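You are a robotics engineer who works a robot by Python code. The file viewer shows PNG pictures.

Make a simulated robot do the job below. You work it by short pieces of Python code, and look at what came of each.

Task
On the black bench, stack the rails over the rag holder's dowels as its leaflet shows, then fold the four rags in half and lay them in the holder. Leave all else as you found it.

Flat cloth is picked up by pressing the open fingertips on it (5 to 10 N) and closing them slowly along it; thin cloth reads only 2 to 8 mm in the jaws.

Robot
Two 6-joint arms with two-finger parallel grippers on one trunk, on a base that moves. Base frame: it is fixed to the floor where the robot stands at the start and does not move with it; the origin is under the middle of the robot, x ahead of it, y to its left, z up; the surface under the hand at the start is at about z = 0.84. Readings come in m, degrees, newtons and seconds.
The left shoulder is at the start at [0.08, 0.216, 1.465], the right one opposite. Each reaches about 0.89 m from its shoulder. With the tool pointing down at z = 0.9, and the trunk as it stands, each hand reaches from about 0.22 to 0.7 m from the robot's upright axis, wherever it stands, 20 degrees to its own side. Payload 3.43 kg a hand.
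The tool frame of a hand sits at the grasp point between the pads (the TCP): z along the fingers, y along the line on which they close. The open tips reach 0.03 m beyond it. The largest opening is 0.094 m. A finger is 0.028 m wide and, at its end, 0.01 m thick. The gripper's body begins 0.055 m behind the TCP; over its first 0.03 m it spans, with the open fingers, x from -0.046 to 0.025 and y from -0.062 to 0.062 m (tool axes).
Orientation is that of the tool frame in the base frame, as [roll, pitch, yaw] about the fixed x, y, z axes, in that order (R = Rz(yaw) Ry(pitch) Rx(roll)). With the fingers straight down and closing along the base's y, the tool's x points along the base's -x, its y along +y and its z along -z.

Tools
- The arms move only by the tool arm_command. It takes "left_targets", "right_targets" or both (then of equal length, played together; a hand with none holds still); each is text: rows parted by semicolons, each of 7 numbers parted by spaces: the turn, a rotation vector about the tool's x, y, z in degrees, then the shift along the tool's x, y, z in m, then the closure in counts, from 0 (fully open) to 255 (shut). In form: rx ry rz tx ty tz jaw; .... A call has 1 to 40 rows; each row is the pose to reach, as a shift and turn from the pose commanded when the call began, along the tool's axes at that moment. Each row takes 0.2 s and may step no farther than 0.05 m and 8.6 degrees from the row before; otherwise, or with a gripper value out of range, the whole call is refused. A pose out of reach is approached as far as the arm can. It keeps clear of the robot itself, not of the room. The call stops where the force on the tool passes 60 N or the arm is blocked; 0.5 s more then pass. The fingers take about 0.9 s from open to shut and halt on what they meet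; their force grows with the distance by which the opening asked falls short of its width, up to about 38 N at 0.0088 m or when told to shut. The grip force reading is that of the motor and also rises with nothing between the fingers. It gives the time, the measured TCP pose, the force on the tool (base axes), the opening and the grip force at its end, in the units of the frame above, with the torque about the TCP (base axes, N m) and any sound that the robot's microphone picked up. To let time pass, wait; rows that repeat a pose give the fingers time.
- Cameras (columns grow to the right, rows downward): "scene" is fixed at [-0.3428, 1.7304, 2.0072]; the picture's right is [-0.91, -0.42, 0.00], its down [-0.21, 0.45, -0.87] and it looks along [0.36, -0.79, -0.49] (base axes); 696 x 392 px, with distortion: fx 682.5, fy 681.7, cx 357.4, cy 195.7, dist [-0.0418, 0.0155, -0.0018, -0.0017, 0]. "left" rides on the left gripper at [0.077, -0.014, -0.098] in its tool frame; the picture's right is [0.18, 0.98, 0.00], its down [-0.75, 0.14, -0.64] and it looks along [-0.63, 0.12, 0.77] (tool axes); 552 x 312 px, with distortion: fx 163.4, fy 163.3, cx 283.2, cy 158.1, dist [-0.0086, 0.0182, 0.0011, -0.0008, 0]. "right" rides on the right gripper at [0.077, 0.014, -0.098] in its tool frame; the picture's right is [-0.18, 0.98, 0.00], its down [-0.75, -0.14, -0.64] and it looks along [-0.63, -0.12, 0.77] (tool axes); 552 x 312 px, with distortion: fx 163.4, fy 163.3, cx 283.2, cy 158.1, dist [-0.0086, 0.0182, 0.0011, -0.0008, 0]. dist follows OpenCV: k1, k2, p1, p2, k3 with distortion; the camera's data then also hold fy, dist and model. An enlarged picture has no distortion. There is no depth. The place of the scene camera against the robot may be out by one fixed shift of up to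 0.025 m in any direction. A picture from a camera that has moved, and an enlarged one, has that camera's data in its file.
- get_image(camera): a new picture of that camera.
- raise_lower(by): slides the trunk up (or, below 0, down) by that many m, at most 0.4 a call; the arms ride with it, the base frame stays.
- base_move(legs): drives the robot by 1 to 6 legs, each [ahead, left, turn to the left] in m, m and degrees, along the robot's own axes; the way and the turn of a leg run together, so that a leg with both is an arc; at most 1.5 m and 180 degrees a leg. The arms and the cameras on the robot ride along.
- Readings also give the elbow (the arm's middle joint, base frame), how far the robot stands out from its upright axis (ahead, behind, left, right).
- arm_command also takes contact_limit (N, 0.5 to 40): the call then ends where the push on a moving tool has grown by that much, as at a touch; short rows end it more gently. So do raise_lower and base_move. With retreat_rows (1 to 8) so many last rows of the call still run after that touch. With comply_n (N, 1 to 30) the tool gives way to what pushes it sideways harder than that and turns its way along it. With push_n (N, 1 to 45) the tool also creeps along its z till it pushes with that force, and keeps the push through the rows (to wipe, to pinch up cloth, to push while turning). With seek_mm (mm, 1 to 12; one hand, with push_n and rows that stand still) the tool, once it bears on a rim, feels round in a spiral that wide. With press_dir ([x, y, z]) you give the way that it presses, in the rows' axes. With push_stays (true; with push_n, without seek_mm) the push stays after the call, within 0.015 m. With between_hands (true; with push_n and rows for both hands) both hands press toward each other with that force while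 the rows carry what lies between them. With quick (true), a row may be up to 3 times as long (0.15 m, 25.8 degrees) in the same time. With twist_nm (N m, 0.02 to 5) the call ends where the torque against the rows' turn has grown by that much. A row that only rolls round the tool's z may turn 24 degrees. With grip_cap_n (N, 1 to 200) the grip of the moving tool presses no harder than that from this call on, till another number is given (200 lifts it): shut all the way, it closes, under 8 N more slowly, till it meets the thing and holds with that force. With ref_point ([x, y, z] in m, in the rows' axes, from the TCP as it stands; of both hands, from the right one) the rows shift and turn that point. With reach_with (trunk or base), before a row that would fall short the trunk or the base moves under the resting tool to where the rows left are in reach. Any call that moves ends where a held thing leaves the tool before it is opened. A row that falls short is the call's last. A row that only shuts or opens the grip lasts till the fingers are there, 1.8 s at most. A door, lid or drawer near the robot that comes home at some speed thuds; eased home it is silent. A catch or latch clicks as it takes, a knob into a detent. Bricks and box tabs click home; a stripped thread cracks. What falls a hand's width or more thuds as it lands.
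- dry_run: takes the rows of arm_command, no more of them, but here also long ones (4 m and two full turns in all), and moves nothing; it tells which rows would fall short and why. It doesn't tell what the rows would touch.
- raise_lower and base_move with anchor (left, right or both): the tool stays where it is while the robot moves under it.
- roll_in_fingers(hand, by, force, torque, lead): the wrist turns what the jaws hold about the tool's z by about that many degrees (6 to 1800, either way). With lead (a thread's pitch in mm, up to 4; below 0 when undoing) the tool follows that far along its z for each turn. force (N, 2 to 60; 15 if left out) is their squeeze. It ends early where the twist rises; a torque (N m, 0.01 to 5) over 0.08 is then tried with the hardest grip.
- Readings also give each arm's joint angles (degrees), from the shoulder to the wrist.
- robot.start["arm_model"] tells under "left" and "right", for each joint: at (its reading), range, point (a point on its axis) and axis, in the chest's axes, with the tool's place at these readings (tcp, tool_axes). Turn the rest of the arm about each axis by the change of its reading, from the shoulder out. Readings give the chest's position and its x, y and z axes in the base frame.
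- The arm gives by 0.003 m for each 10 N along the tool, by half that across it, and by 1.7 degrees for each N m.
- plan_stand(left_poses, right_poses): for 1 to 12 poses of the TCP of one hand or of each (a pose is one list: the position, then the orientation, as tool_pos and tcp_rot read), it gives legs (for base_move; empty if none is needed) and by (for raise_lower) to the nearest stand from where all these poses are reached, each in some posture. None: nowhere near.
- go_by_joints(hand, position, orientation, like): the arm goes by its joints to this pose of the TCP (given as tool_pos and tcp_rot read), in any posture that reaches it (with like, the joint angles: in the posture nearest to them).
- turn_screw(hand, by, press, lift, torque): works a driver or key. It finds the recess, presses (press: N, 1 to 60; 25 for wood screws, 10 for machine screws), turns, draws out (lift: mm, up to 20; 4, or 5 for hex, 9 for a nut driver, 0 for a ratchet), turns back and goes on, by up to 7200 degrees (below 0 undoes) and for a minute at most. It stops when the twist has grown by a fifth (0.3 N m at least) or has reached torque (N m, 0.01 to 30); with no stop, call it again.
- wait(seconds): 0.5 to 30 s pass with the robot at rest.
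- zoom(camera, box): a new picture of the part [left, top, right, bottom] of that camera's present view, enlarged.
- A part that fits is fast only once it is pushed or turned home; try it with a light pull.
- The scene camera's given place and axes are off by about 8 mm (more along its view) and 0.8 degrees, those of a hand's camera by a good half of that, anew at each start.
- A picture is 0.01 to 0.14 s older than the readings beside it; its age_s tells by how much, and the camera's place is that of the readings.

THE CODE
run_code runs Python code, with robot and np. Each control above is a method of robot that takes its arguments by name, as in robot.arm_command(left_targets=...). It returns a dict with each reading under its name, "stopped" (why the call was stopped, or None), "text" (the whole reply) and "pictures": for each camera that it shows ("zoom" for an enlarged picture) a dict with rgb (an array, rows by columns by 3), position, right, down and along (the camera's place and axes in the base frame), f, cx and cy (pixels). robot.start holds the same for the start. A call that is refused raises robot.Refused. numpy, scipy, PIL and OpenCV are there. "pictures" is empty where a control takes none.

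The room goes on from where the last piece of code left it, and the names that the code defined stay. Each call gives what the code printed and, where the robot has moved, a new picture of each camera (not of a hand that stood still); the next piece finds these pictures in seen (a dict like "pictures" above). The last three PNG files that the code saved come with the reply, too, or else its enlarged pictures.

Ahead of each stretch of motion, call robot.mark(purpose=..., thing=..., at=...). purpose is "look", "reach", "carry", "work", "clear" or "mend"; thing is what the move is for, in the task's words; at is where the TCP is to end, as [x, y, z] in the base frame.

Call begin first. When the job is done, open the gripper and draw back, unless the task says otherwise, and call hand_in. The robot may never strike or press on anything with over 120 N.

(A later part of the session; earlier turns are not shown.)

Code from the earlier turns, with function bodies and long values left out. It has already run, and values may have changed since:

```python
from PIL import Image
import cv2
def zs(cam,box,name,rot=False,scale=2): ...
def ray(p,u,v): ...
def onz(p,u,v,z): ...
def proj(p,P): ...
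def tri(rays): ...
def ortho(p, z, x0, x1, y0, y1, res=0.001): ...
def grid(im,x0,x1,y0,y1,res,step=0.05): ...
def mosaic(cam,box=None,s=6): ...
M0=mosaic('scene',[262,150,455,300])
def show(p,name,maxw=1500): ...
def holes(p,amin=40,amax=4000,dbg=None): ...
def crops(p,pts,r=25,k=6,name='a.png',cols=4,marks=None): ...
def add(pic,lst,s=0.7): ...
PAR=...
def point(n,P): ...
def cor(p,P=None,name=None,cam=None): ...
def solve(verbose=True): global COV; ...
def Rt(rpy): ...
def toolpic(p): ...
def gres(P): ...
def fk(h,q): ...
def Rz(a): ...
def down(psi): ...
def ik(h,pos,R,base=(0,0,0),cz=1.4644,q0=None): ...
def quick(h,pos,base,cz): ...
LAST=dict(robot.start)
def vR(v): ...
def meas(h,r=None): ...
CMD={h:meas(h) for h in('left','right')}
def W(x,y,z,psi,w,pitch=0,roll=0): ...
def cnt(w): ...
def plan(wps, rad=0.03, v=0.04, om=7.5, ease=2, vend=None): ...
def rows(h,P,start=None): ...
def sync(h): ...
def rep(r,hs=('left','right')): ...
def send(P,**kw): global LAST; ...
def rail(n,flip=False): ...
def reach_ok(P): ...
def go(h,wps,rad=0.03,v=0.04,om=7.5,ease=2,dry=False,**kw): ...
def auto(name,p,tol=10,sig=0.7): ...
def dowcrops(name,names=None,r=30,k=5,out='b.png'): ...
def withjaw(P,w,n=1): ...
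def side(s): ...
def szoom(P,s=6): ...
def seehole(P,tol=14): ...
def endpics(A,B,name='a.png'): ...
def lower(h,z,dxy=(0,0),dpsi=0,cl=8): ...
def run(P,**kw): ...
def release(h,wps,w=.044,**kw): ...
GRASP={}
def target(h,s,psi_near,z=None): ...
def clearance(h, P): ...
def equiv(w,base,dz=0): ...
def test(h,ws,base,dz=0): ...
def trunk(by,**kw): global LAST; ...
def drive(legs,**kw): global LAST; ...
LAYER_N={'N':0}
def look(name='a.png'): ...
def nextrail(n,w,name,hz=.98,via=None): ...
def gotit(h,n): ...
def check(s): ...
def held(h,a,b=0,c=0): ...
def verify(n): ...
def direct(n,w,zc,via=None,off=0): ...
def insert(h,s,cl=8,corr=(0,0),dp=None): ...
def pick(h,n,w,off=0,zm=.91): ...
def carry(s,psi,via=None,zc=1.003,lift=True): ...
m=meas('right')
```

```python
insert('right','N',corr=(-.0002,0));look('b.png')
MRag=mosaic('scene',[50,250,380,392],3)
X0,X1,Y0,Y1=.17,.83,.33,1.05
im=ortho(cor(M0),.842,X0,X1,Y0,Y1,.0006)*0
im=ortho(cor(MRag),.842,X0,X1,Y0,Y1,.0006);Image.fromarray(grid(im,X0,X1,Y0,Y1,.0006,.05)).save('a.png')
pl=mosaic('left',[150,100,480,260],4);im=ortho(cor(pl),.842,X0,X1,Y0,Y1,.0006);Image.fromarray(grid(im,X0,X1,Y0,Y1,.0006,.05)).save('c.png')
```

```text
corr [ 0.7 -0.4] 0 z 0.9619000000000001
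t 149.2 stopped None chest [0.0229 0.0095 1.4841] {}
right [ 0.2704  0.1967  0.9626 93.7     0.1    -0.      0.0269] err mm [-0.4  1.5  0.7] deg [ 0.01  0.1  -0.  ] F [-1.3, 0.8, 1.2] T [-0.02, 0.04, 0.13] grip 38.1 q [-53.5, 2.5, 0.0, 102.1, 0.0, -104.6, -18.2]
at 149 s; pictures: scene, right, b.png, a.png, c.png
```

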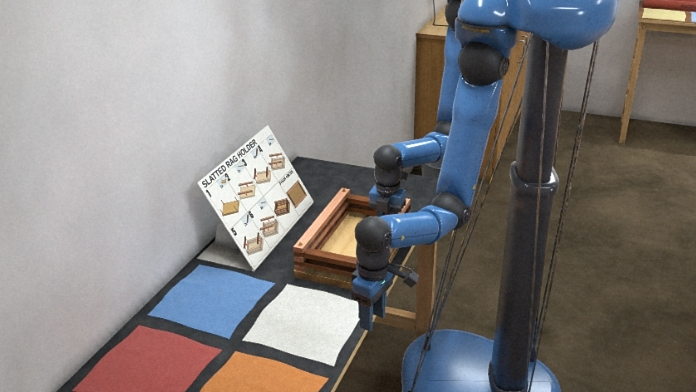

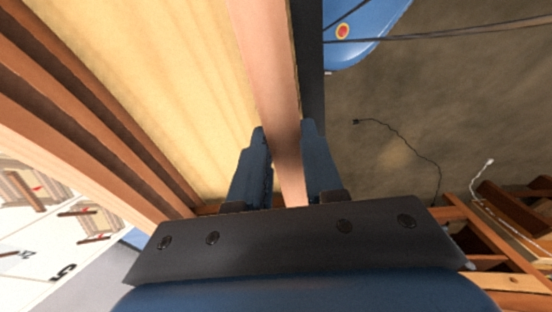

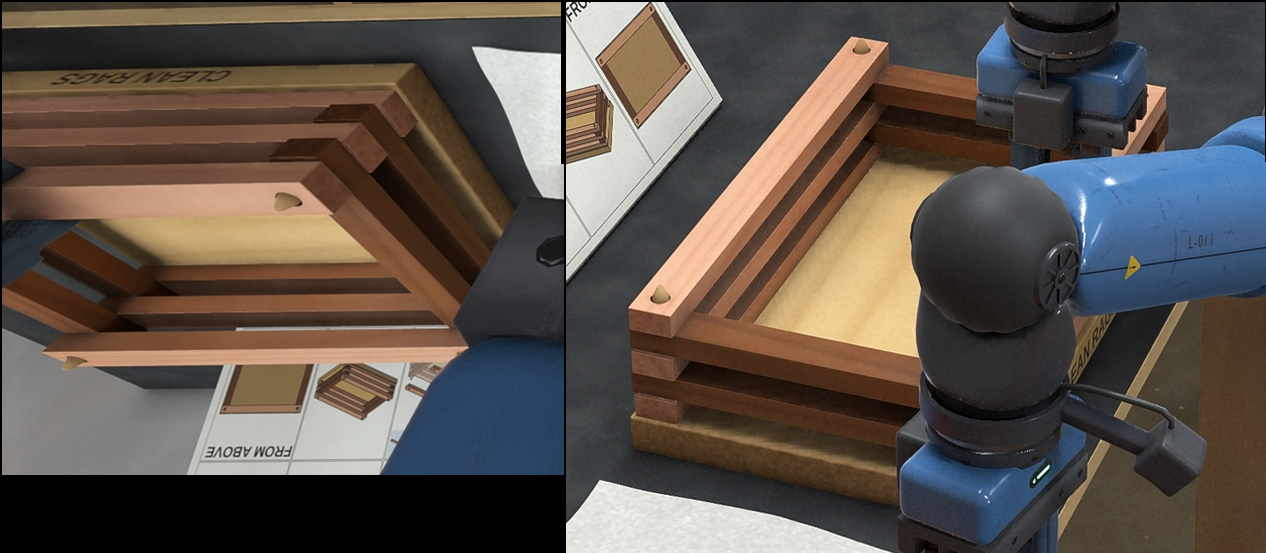

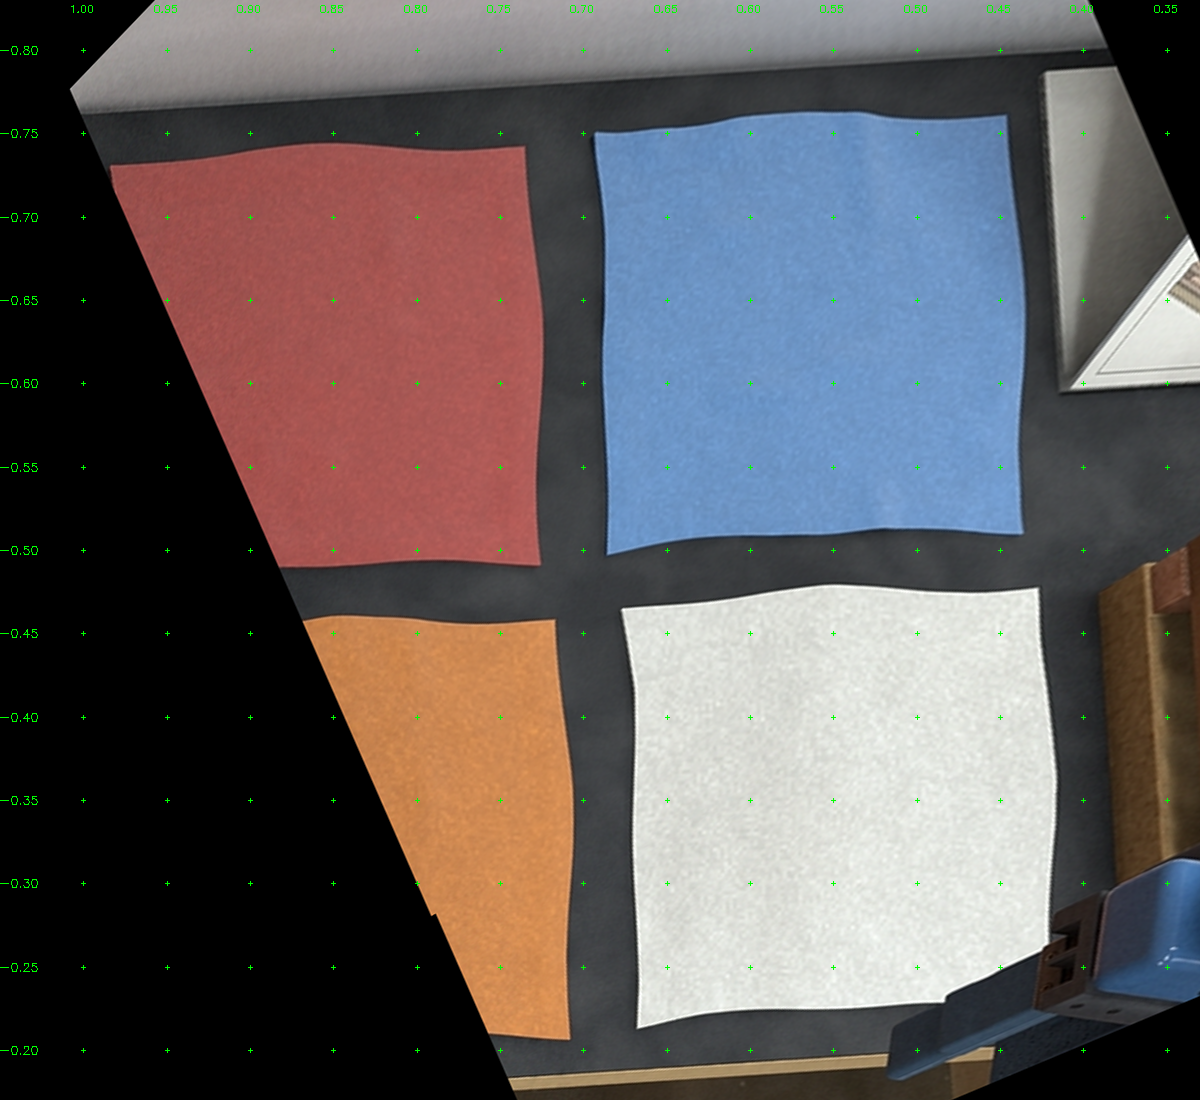

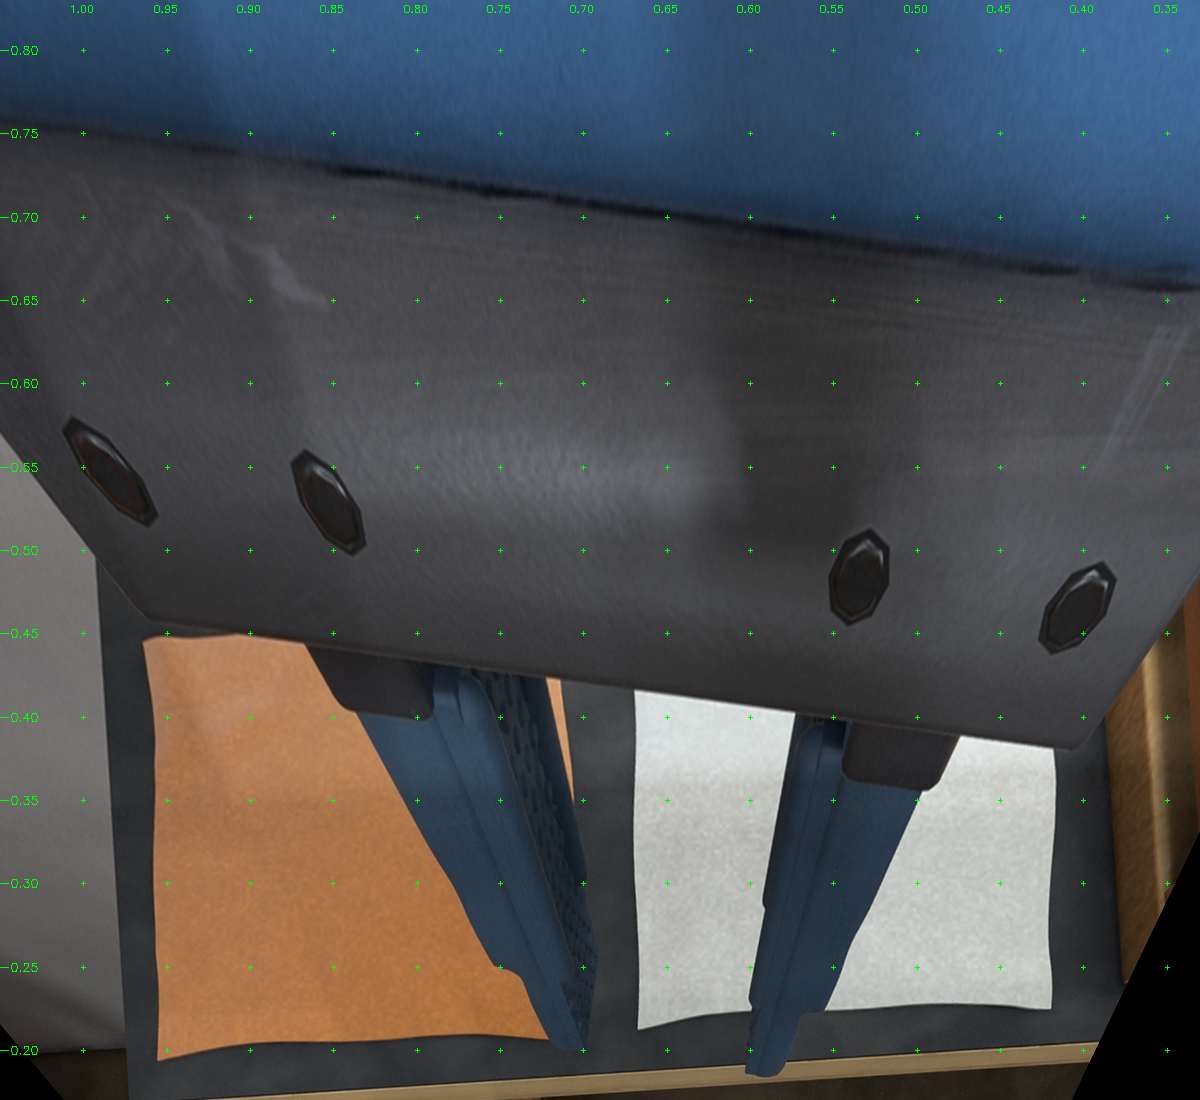

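```python
pl=mosaic('left',[0,0,552,150],3);show(pl,'b.png')
im=ortho(cor(pl),0.0,-.4,.8,-.4,1.6,.0015);Image.fromarray(grid(im,-.4,.8,-.4,1.6,.0015,.1)).save('a.png')
p=szoom([.63,.56,.84],5);im=p['rgb'].astype('f4');g=cv2.GaussianBlur(im.mean(2),(0,0),2);g=np.clip((g-cv2.GaussianBlur(g,(0,0),30))*18+128,0,255)
Image.fromarray(np.vstack([p['rgb'],np.dstack([g]*3).astype('u1')])).save('c.png')
```

```text
at 149 s; pictures: b.png, a.png, c.png
```

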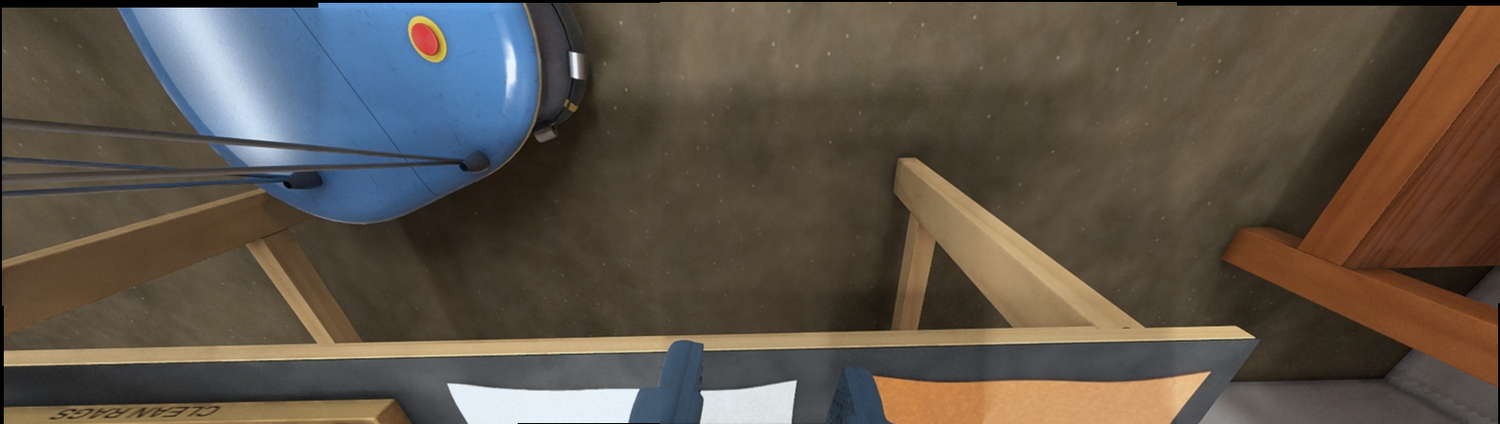

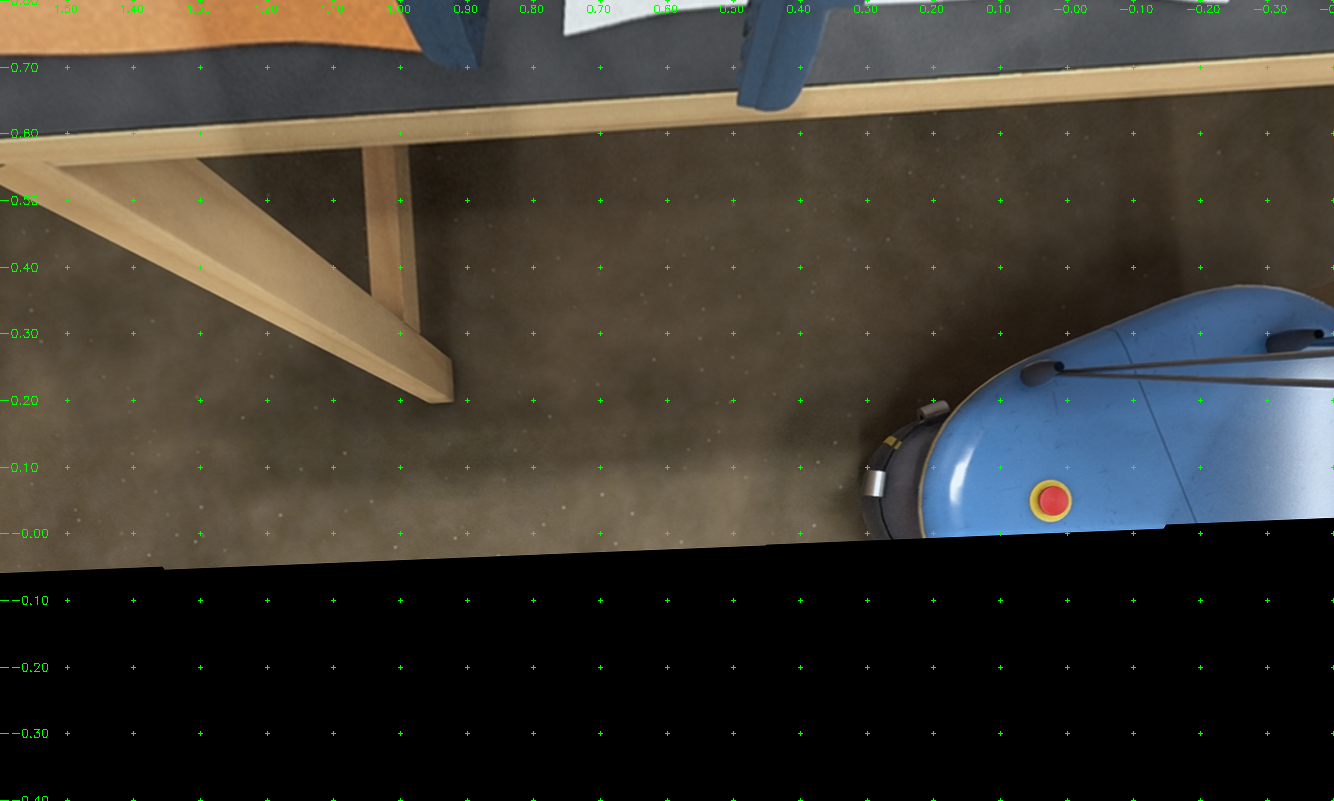

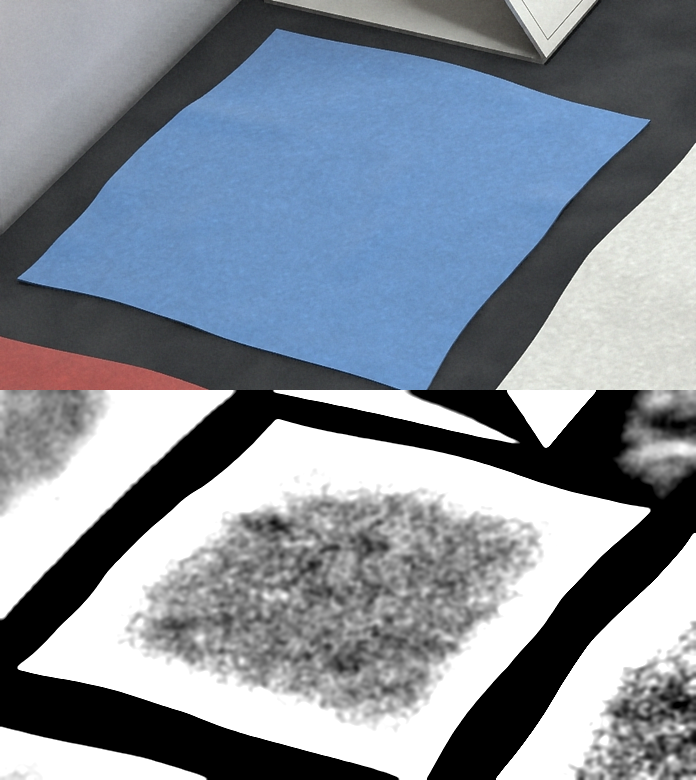

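```python
RAG={'white':np.array([(0.225,0.419),(0.213,0.668),(0.465,0.677),(0.477,0.427)]),'blue':np.array([(0.510,0.436),(0.497,0.686),(0.751,0.694),(0.761,0.446)]),
'orange':np.array([(0.206,0.708),(0.194,0.956),(0.446,0.965),(0.458,0.717)]),'red':np.array([(0.491,0.725),(0.479,0.974),(0.731,0.984),(0.742,0.735)])}
# outline-based centre and yaw from the scene top view
im=ortho(cor(MRag),.842,X0,X1,Y0,Y1,.0006)
for n,seed in(('blue',(.63,.56)),('white',(.35,.55))):
    g=(im.astype(int).sum(2)>300).astype('u1');_,lab=cv2.connectedComponents(cv2.morphologyEx(g,cv2.MORPH_OPEN,np.ones((5,5))));m=lab==lab[int((X1-seed[0])/.0006),int((Y1-seed[1])/.0006)]
    rr,cc=np.nonzero(m);print(n,X1-rr.mean()*.0006,Y1-cc.mean()*.0006,m.sum()*.0006**2,RAG[n].mean(0))
for n,c in RAG.items():
    d=(c[1]-c[0])+(c[2]-c[3]);e=(c[3]-c[0])+(c[2]-c[1]);print(n,c.mean(0),np.degrees(np.arctan2(-d[0],d[1])),np.degrees(np.arctan2(e[1],e[0])))
def bar(b):
    # b: x,y,ztip,yaw,tilt,half span,jaw
    x,y,z,th,t,s,w=b;out={}
    for h,sg in(('left',1),('right',-1)):
        v=np.array([x-sg*s*np.sin(np.radians(th)),y+sg*s*np.cos(np.radians(th)),z,th-sg*90,0,sg*t,w]);v[:3]-=.03*vR(v)[:,2];out[h]=v
    return out
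Hc=PAR['H'][:2];Hth=np.degrees(PAR['H'][2])
def hol(dx,z,t,w=0,s=.095,dy=0): p=Hc+(Rz(Hth)@[dx,dy,0])[:2];return np.array([p[0],p[1],z,Hth,t,s,w])
def tb(name,b,base,cz):
    o=bar(b);s=name
    for h in o:
        q,e,pts=ik(h,o[h][:3],vR(o[h]),base,cz);s+=' | %s %s e%.2f elb z%.2f'%(h[0],q.round(0).astype(int).tolist(),e,pts[3][2])
    print(s)
for A_ in((-0.01,.39,3.7),(-0.04,.39,3.7),(-0.08,.39,3.7)):
    print(A_)
    tb('white',[.347,.547,.841,2.5,0,.095,0],A_,1.505)
    for t in(15,25,35): tb('white up %d'%t,[.40,.547,1.05,2.5,t,.095,0],A_,1.505)
    for t in(15,25,35): tb('hol up %d'%t,hol(.03,1.05,t),A_,1.505)
    tb('hol mid',hol(.06,.97,15),A_,1.505);tb('hol low',hol(-.04,.875,0),A_,1.505)
    tb('blue',[.632,.565,.841,2.5,0,.095,0],A_,1.33)
```

```text
blue 0.6335716973808462 0.5635624848649872 0.06214067999999999 [0.6298 0.5655]
white 0.3518503755998144 0.5474688284457393 0.06129395999999999 [0.345  0.5477]
white [0.345  0.5477] 2.7535869032582605 1.931863317522653
blue [0.6298 0.5655] 2.6443115562643915 2.041361605187697
orange [0.326  0.8365] 2.770215797200192 2.0454084888872295
red [0.6108 0.8545] 2.6443115562643915 2.2769627750491224
(-0.01, 0.39, 3.7)
white | l [3, -10, 0, 94, 0, -85, -94] e0.00 elb z1.14 | r [-42, 5, 0, 78, 0, -84, -47] e0.00 elb z1.15
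white up 15 | l [2, -7, 0, 129, 1, -107, -93] e0.00 elb z1.14 | r [-42, 7, 0, 113, -11, -109, -51] e0.00 elb z1.15
white up 25 | l [3, -14, 0, 133, 2, -93, -93] e0.00 elb z1.15 | r [-47, 2, 0, 116, -19, -100, -48] e0.00 elb z1.14
white up 35 | l [3, -22, 0, 134, 3, -78, -94] e0.00 elb z1.16 | r [-51, -2, 0, 118, -27, -92, -44] e0.00 elb z1.14
hol up 15 | l [-52, 14, 0, 104, -12, -108, -43] e0.00 elb z1.16 | r [19, -9, 0, 130, 5, -108, -107] e0.00 elb z1.14
hol up 25 | l [-57, 10, 0, 107, -21, -101, -40] e0.00 elb z1.15 | r [23, -16, 0, 134, 9, -95, -110] e0.00 elb z1.15
hol up 35 | l [-61, 6, 0, 108, -30, -94, -36] e0.00 elb z1.15 | r [26, -22, 0, 135, 15, -81, -115] e0.00 elb z1.16
hol mid | l [-49, 13, 0, 90, -11, -93, -42] e0.00 elb z1.16 | r [18, -8, 0, 115, 4, -92, -107] e0.00 elb z1.14
hol low | l [-53, 10, 0, 79, 0, -89, -37] e0.00 elb z1.15 | r [20, -14, 0, 105, 0, -90, -110] e0.00 elb z1.14
blue | l [1, 39, 0, 59, 0, -98, -92] e0.00 elb z1.07 | r [-24, 53, 0, 32, 0, -85, -65] e0.00 elb z1.14
(-0.04, 0.39, 3.7)
white | l [2, -5, 0, 90, 0, -85, -93] e0.00 elb z1.14 | r [-39, 9, 0, 74, 0, -83, -50] e0.00 elb z1.15
white up 15 | l [2, -3, 0, 124, 1, -107, -93] e0.00 elb z1.14 | r [-39, 10, 0, 109, -10, -107, -54] e0.00 elb z1.15
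white up 25 | l [2, -10, 0, 128, 1, -94, -93] e0.00 elb z1.14 | r [-43, 5, 0, 113, -17, -99, -51] e0.00 elb z1.15
white up 35 | l [3, -17, 0, 131, 2, -79, -93] e0.00 elb z1.15 | r [-47, 0, 0, 114, -25, -90, -47] e0.00 elb z1.14
hol up 15 | l [-49, 17, 0, 100, -12, -106, -45] e0.00 elb z1.17 | r [18, -4, 0, 126, 5, -107, -106] e0.00 elb z1.14
hol up 25 | l [-53, 12, 0, 103, -20, -99, -43] e0.00 elb z1.16 | r [21, -11, 0, 130, 9, -95, -108] e0.00 elb z1.14
hol up 35 | l [-58, 8, 0, 105, -29, -92, -39] e0.00 elb z1.15 | r [24, -18, 0, 131, 13, -81, -112] e0.00 elb z1.15
hol mid | l [-47, 17, 0, 85, -11, -91, -45] e0.00 elb z1.17 | r [16, -4, 0, 110, 4, -92, -106] e0.00 elb z1.14
hol low | l [-50, 13, 0, 74, 0, -88, -40] e0.00 elb z1.16 | r [18, -10, 0, 101, 0, -91, -108] e0.00 elb z1.14
blue | l [1, 46, 0, 46, 0, -92, -92] e0.00 elb z1.10 | r [-23, 63, 0, 12, 0, -73, -66] e1.07 elb z1.20
(-0.08, 0.39, 3.7)
white | l [1, 1, 0, 83, 0, -84, -93] e0.00 elb z1.14 | r [-35, 14, 0, 66, 0, -81, -54] e0.00 elb z1.16
white up 15 | l [1, 3, 0, 117, 1, -106, -92] e0.00 elb z1.15 | r [-36, 15, 0, 103, -9, -105, -57] e0.00 elb z1.16
white up 25 | l [1, -3, 0, 122, 1, -94, -92] e0.00 elb z1.14 | r [-39, 9, 0, 107, -16, -97, -55] e0.00 elb z1.15
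white up 35 | l [2, -10, 0, 125, 2, -80, -93] e0.00 elb z1.14 | r [-42, 4, 0, 110, -23, -87, -51] e0.00 elb z1.15
hol up 15 | l [-46, 21, 0, 93, -11, -104, -48] e0.00 elb z1.18 | r [16, 2, 0, 119, 4, -107, -104] e0.00 elb z1.14
hol up 25 | l [-49, 16, 0, 98, -19, -97, -46] e0.00 elb z1.17 | r [18, -5, 0, 124, 8, -95, -106] e0.00 elb z1.14
hol up 35 | l [-53, 12, 0, 100, -27, -89, -42] e0.00 elb z1.16 | r [21, -11, 0, 126, 12, -82, -109] e0.00 elb z1.14
hol mid | l [-43, 22, 0, 77, -10, -88, -47] e0.00 elb z1.18 | r [15, 3, 0, 103, 4, -92, -104] e0.00 elb z1.14
hol low | l [-47, 18, 0, 67, 0, -85, -43] e0.00 elb z1.17 | r [17, -4, 0, 95, 0, -91, -107] e0.00 elb z1.14
blue | l [1, 62, 0, 12, 0, -74, -92] e0.61 elb z1.20 | r [-21, 63, 0, 12, 0, -69, -68] e3.53 elb z1.20
at 149 s; pictures: none, as the robot has not moved
```

```python
SA=(-0.02,.385,3.7)
def leg(to):
    ch=LAST['chest position'];th=LAST['robot x, y, heading'][2];ph=to[2]-th
    v=(Rz(-th-ph/2)@[to[0]-ch[0],to[1]-ch[1],0])[:2]/np.sinc(ph/360)
    return [float(v[0]),float(v[1]),float(ph)]
def resync():
    for h in CMD:
        m=meas(h);m[3]+=360*np.round((CMD[h][3]-m[3])/360);CMD[h][:2]=m[:2];CMD[h][3]+=.7*(m[3]-CMD[h][3]) if abs(m[3]-CMD[h][3])>.25 else 0
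h='right';c=CMD[h]
robot.mark(purpose='clear',thing='long rail',at=[c[0],c[1],1.01])
r=run({h:release(h,[W(c[0],c[1],.99,c[3],.055)],w=.05)})
r=trunk(.02)
robot.mark(purpose='reach',thing='white rag',at=[.351,.448,.871])
print(leg(SA));r=drive([leg(SA)]);resync()
```

```text
t 151.0 stopped None chest [0.023  0.0095 1.4841] {}
right [ 0.2697  0.1961  0.9905 93.7     0.      0.      0.0549] err mm [-1.1  0.9  0.5] deg [0.01 0.   0.  ] F [-0.3, 1.3, -1.6] T [-0.06, 0.02, 0.02] grip 0.0 q [-53.6, 3.1, 0.0, 106.4, 0.0, -109.5, -18.1]
t 152.0 stopped None chest [0.0231 0.0093 1.5045] {}
left [ 0.1229  0.6428  1.0389 -8.     -0.4     0.1     0.044 ] err mm [-0.2  0.7 -1.1] deg [ 0.  -0.4  0.1] F [2.3, -0.4, -0.9] T [0.13, 0.3, -0.06] grip 0.1 q [53.4, 11.7, 0.0, 100.8, 0.4, -112.3, -83.2]
right [ 0.2706  0.1959  1.0102 93.7     0.      0.      0.0549] err mm [-0.2  0.7  0.2] deg [0.01 0.   0.  ] F [0.9, 0.7, 0.2] T [-0.16, 0.26, 0.05] grip 0.1 q [-53.4, 3.1, 0.0, 106.3, 0.0, -109.5, -18.2]
[0.04204329412459312, 0.3774597670645717, -18.400000000000002]
[ 0.0204  0.0101 22.1   ] -> [-0.017   0.3925  3.9   ]
t 155.0 stopped None chest [-0.0211  0.3864  1.5045] {}
left [  0.2721   0.9578   1.0402 -26.2     -0.4      0.2      0.044 ] err mm [-5.9 -3.   0.2] deg [ 0.  -0.4  0.2] F [-0.9, -0.7, 0.5] T [0.15, 0.09, -0.08] grip 0.0 q [53.4, 11.7, 0.0, 100.8, 0.4, -112.4, -83.2]
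right [ 0.2723  0.4873  1.0105 75.4     0.      0.      0.0549] err mm [-6.4 -2.9  0.5] deg [-0.09  0.    0.  ] F [-0.1, 1.0, 0.3] T [-0.04, 0.11, 0.2] grip 0.0 q [-53.5, 3.2, 0.0, 106.3, 0.0, -109.5, -18.2]
at 155 s; pictures: scene, right, left
```

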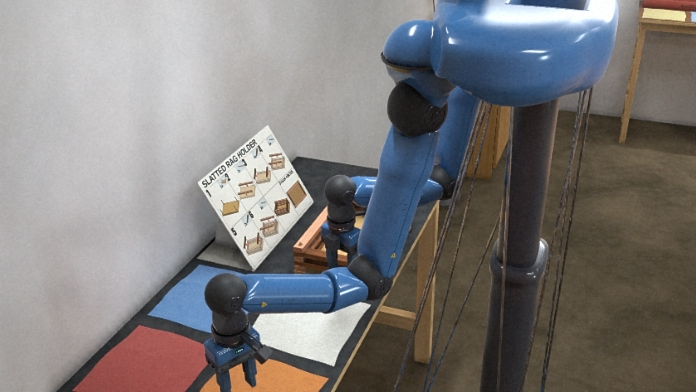

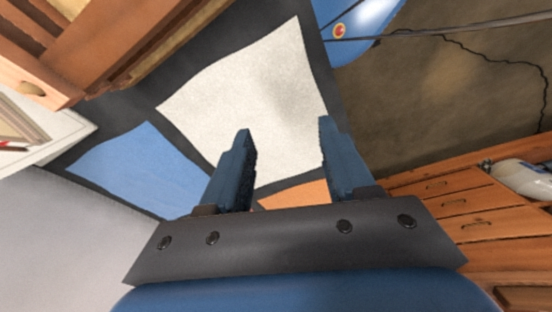

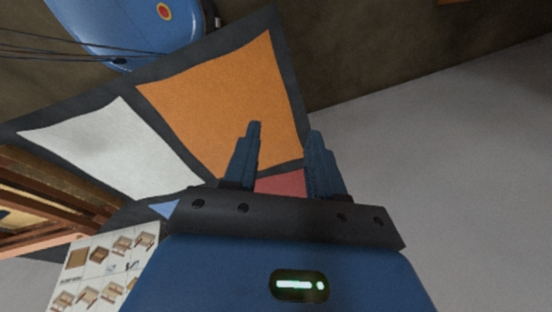

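```python
def tops(box,z=.842,cams=('left','right'),res=.0006,name='a.png',s=3,marks=()):
    ims=[]
    for cam in cams:
        p=mosaic(cam,[0,0,552,260],s) if cam!='scene' else mosaic('scene',[50,170,450,392],s)
        im=grid(ortho(cor(p),z,*box,res),*box,res,.05)
        for m in marks: cv2.drawMarker(im,(int(round((box[3]-m[1])/res)),int(round((box[1]-m[0])/res))),(255,0,255),1,9,1)
        ims.append(im)
    Image.fromarray(np.hstack(ims)).save(name)
tops((.17,.55,.37,.99),res=.0008,marks=np.vstack(list(RAG.values())))
```

```text
at 155 s; pictures: a.png
```

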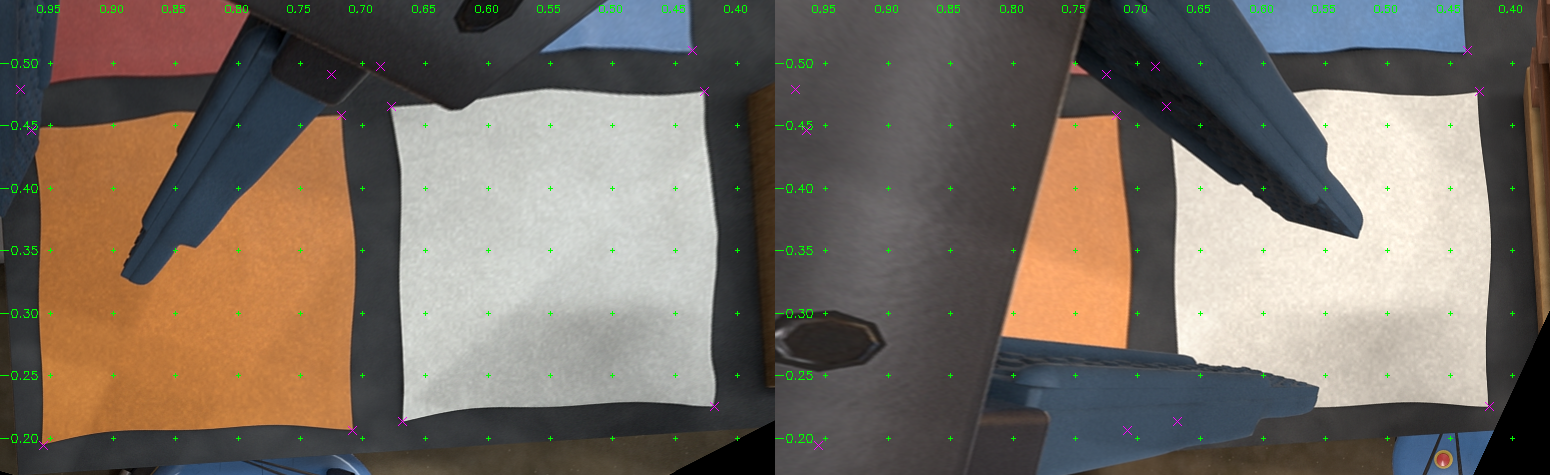

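```python
m=meas('left');R=vR(m);p=szoom(m[:3]+R@[.04,0,-.08],6);c=cor(p);im=cv2.resize(p['rgb'],None,fx=2,fy=2,interpolation=cv2.INTER_CUBIC)
for zt in(-.055,-.07,-.08,-.09,-.1):
    for xt in(.025,.06,.077,.1):
        for yt in(.004,):
            q=proj(c,m[:3]+R@[xt,yt,zt])[0]*2+.5;cv2.drawMarker(im,(int(q[0]),int(q[1])),(0,255,0),0,7,1)
Image.fromarray(im).save('a.png')
```

```text
at 155 s; pictures: a.png
```

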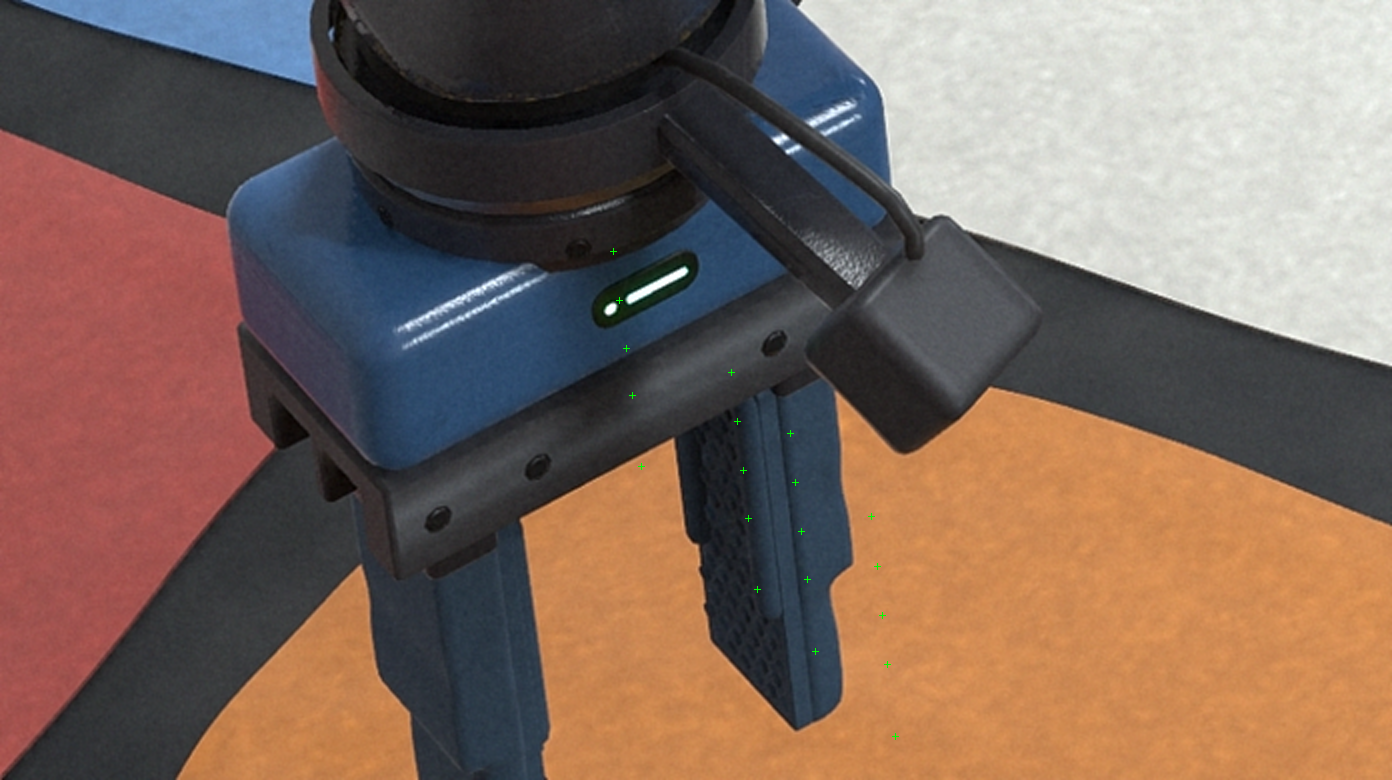

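```python
def ragbar(n,z,w,t=0,dx=0,s=.095):
    c=RAG[n].mean(0)+[.002,-.004];return np.array([c[0]+dx,c[1],z,2.3,t,s,w])
def cat(o): return np.r_[o['left'],o['right']]
def split(P): return {'left':P[:,:7],'right':P[:,7:]}
def plan2(bs,**kw): return split(plan([cat(CMD)]+[cat(bar(b)) for b in bs],**kw))
W0=.056
P=plan2([ragbar('white',.90,W0),ragbar('white',.847,W0)],rad=.03,v=.04)
print(len(P['left']))
robot.mark(purpose='reach',thing='white rag',at=list(P['right'][-1][:3]))
r=run(P)
def hands(name='a.png',box=[130,20,440,230],s=2.4):
    Image.fromarray(np.hstack([cv2.resize(mosaic(h,box,s)['rgb'][::-1,::-1],(744,504)) for h in('left','right')])).save(name)
hands()
```

```text
12
t 158.0 stopped None chest [-0.0209  0.3889  1.5045] {}
left [  0.3442   0.64     0.8776 -87.5     -0.3      0.4      0.056 ] err mm [1.  1.3 0.6] deg [ 0.2 -0.3  0.4] F [0.9, -1.3, -1.3] T [0.22, 0.14, 0.05] grip 0.0 q [2.2, -8.1, 0.0, 94.4, 0.3, -85.9, -93.5]
right [ 0.351   0.4504  0.8773 92.2    -0.1     0.      0.0549] err mm [0.2 1.6 0.3] deg [-0.1 -0.1  0. ] F [-0.5, 2.4, 1.5] T [-0.31, 0.09, 0.09] grip 0.0 q [-40.5, 6.1, 0.0, 78.7, 0.1, -84.7, -48.0]
at 158 s; pictures: scene, right, left, a.png
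```

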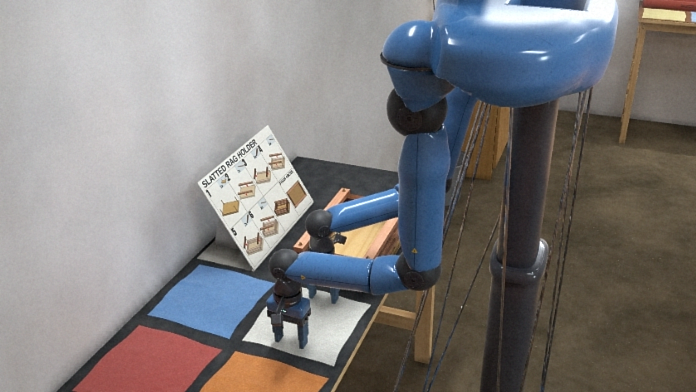

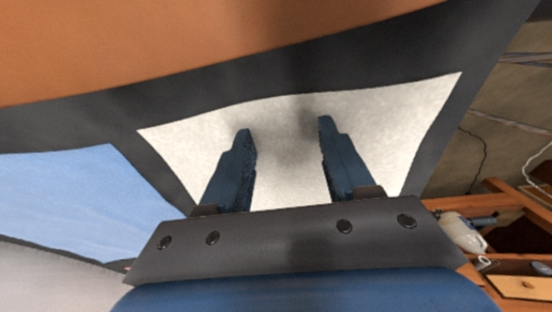

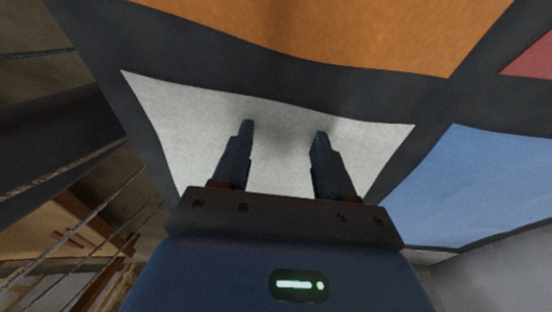

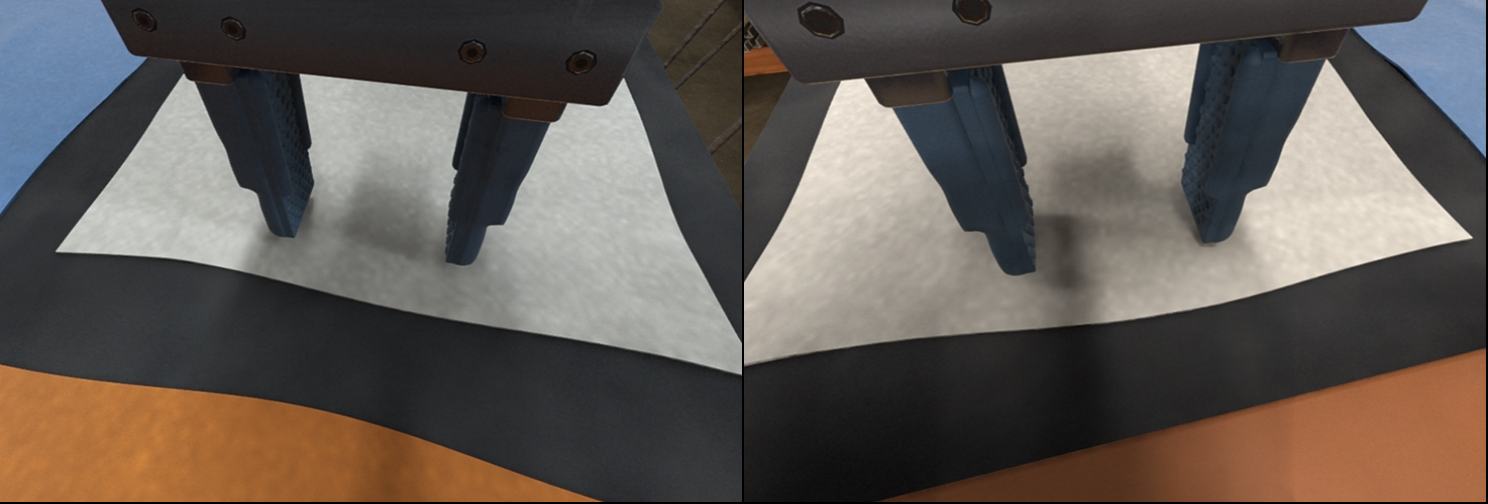

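```python
def pinch(n,w0,f=7.5,hold=5,steps=7):
    robot.mark(purpose='work',thing=n+' rag',at=[*CMD['right'][:2],.871])
    P={h:np.array([CMD[h]]*hold) for h in CMD}
    r=send(P,push_n=f);print([l for l in r['text'].split('\n') if ':' not in l or 'push' in l or 'crept' in l])
    fz=[r[h+'_wrist_force'][2] for h in CMD];assert min(fz)>4,fz
    P={h:np.array([np.r_[CMD[h][:6],w] for w in np.linspace(w0,0,steps+1)[1:]]) for h in CMD}
    r=send(P,push_n=f);print([l for l in r['text'].split('\n') if ':' not in l or 'push' in l or 'crept' in l])
    for h in CMD: CMD[h][2]=meas(h)[2]-.0003*r[h+'_wrist_force'][2]
pinch('white',W0);hands()
```

```text
t 159.2 stopped None chest [-0.0219  0.3886  1.5046] {}
left [  0.3444   0.6401   0.8714 -87.5     -0.1      0.1      0.056 ] err mm [ 1.2  1.4 -5.6] deg [ 0.2 -0.1  0.1] F [-1.4, 1.3, 5.9] T [-0.1, 0.02, 0.13] grip 0.2 q [2.2, -7.6, 0.0, 92.7, 0.1, -84.9, -93.4]
right [ 0.3505  0.4501  0.8721 92.2    -0.2     0.      0.0549] err mm [-0.3  1.3 -4.9] deg [-0.1 -0.2  0. ] F [0.6, -0.8, 7.4] T [-0.06, 0.39, 0.08] grip 0.3 q [-40.5, 6.3, 0.0, 77.4, 0.1, -83.6, -48.0]
[]
t 162.9 stopped None chest [-0.0221  0.3884  1.5045] {}
left [  0.3444   0.6395   0.8713 -87.5      0.       0.4      0.0025] err mm [ 1.2  0.8 -5.7] deg [0.2 0.  0.4] F [0.2, -1.7, 6.6] T [-0.03, 0.12, 0.05] grip 26.9 q [2.0, -7.8, 0.0, 92.8, 0.0, -84.7, -93.3]
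right [ 0.3511  0.4515  0.8721 92.3     0.1    -0.2     0.0031] err mm [ 0.3  2.7 -4.9] deg [ 0.   0.1 -0.2] F [0.8, 2.0, 7.7] T [0.05, 0.28, 0.07] grip 25.9 q [-40.7, 6.6, 0.0, 77.1, -0.2, -83.6, -47.8]
[]
at 163 s; pictures: scene, right, left, a.png
```

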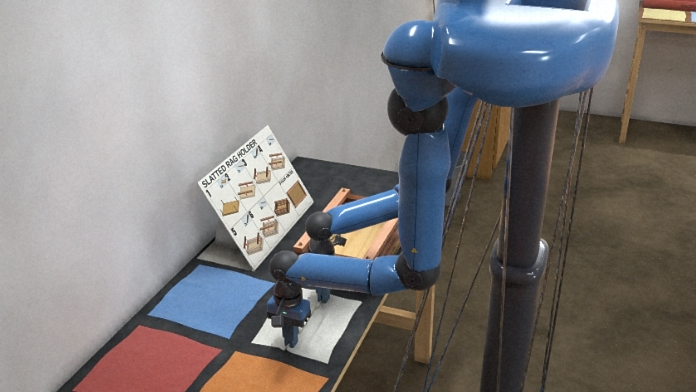

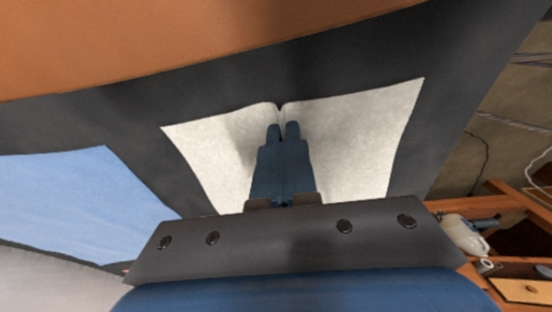

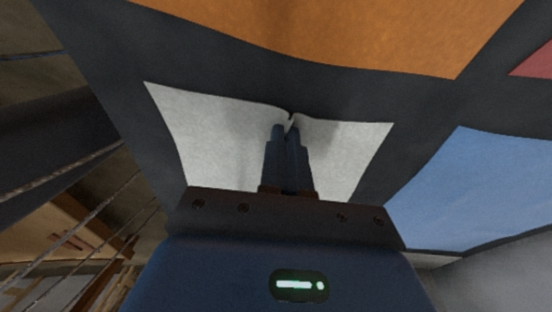

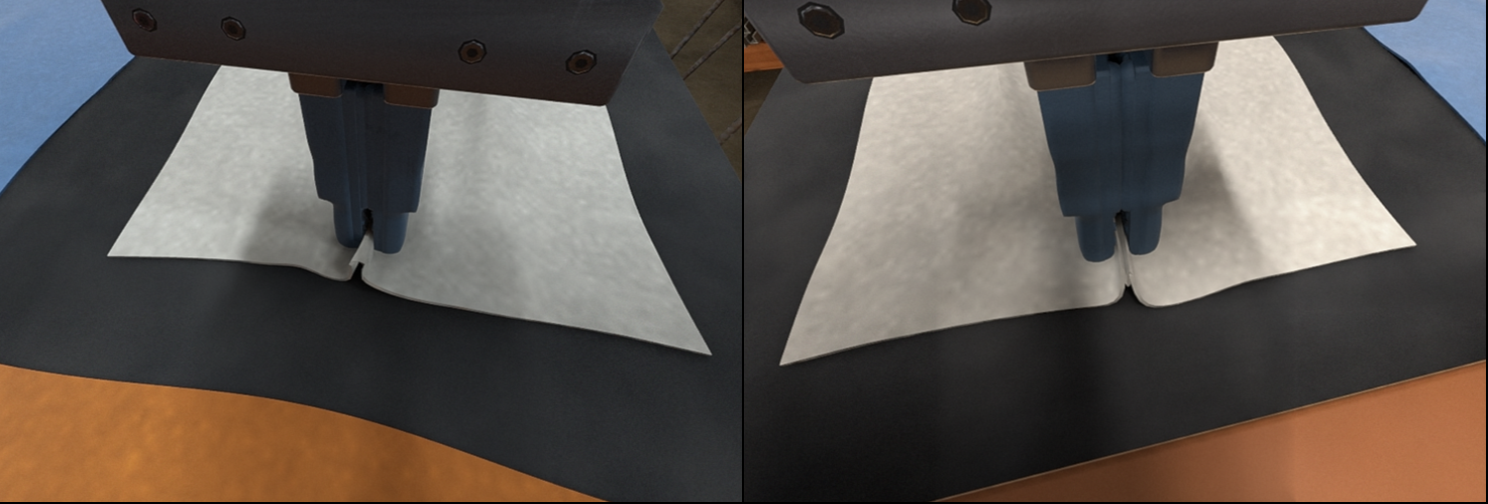

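```python
P=plan2([ragbar('white',.96,0),ragbar('white',1.065,0,t=16,dx=.02)],rad=.05,v=.025,ease=3)
print(len(P['left']));robot.mark(purpose='work',thing='white rag',at=list(P['right'][-1][:3]))
r=run(P);hands()
def sview(P,name='b.png',s=4):
    p=szoom(P,s);Image.fromarray(p['rgb']).resize((1392,784),Image.LANCZOS).save(name);return p
p=sview([.36,.54,1.0])
```

```text
13
t 166.1 stopped None chest [-0.0208  0.3891  1.5045] {}
left [  0.3545   0.64     1.0925 -87.7     -0.2     16.1      0.0025] err mm [-0.4  1.7 -1.3] deg [-0.  -0.2  0.1] F [-0.3, -0.8, -2.6] T [-0.13, -0.12, -0.08] grip 27.1 q [2.7, -10.4, 0.0, 134.6, 1.5, -108.2, -93.5]
right [  0.3626   0.4505   1.0935  92.4     -0.1    -15.7      0.0031] err mm [ 0.   2.  -0.3] deg [ 0.1 -0.1  0.3] F [0.3, 0.8, -0.6] T [0.08, 0.21, 0.1] grip 26.6 q [-45.2, 5.4, 0.0, 118.0, -12.2, -111.9, -49.1]
at 166 s; pictures: scene, right, left, a.png, b.png
```

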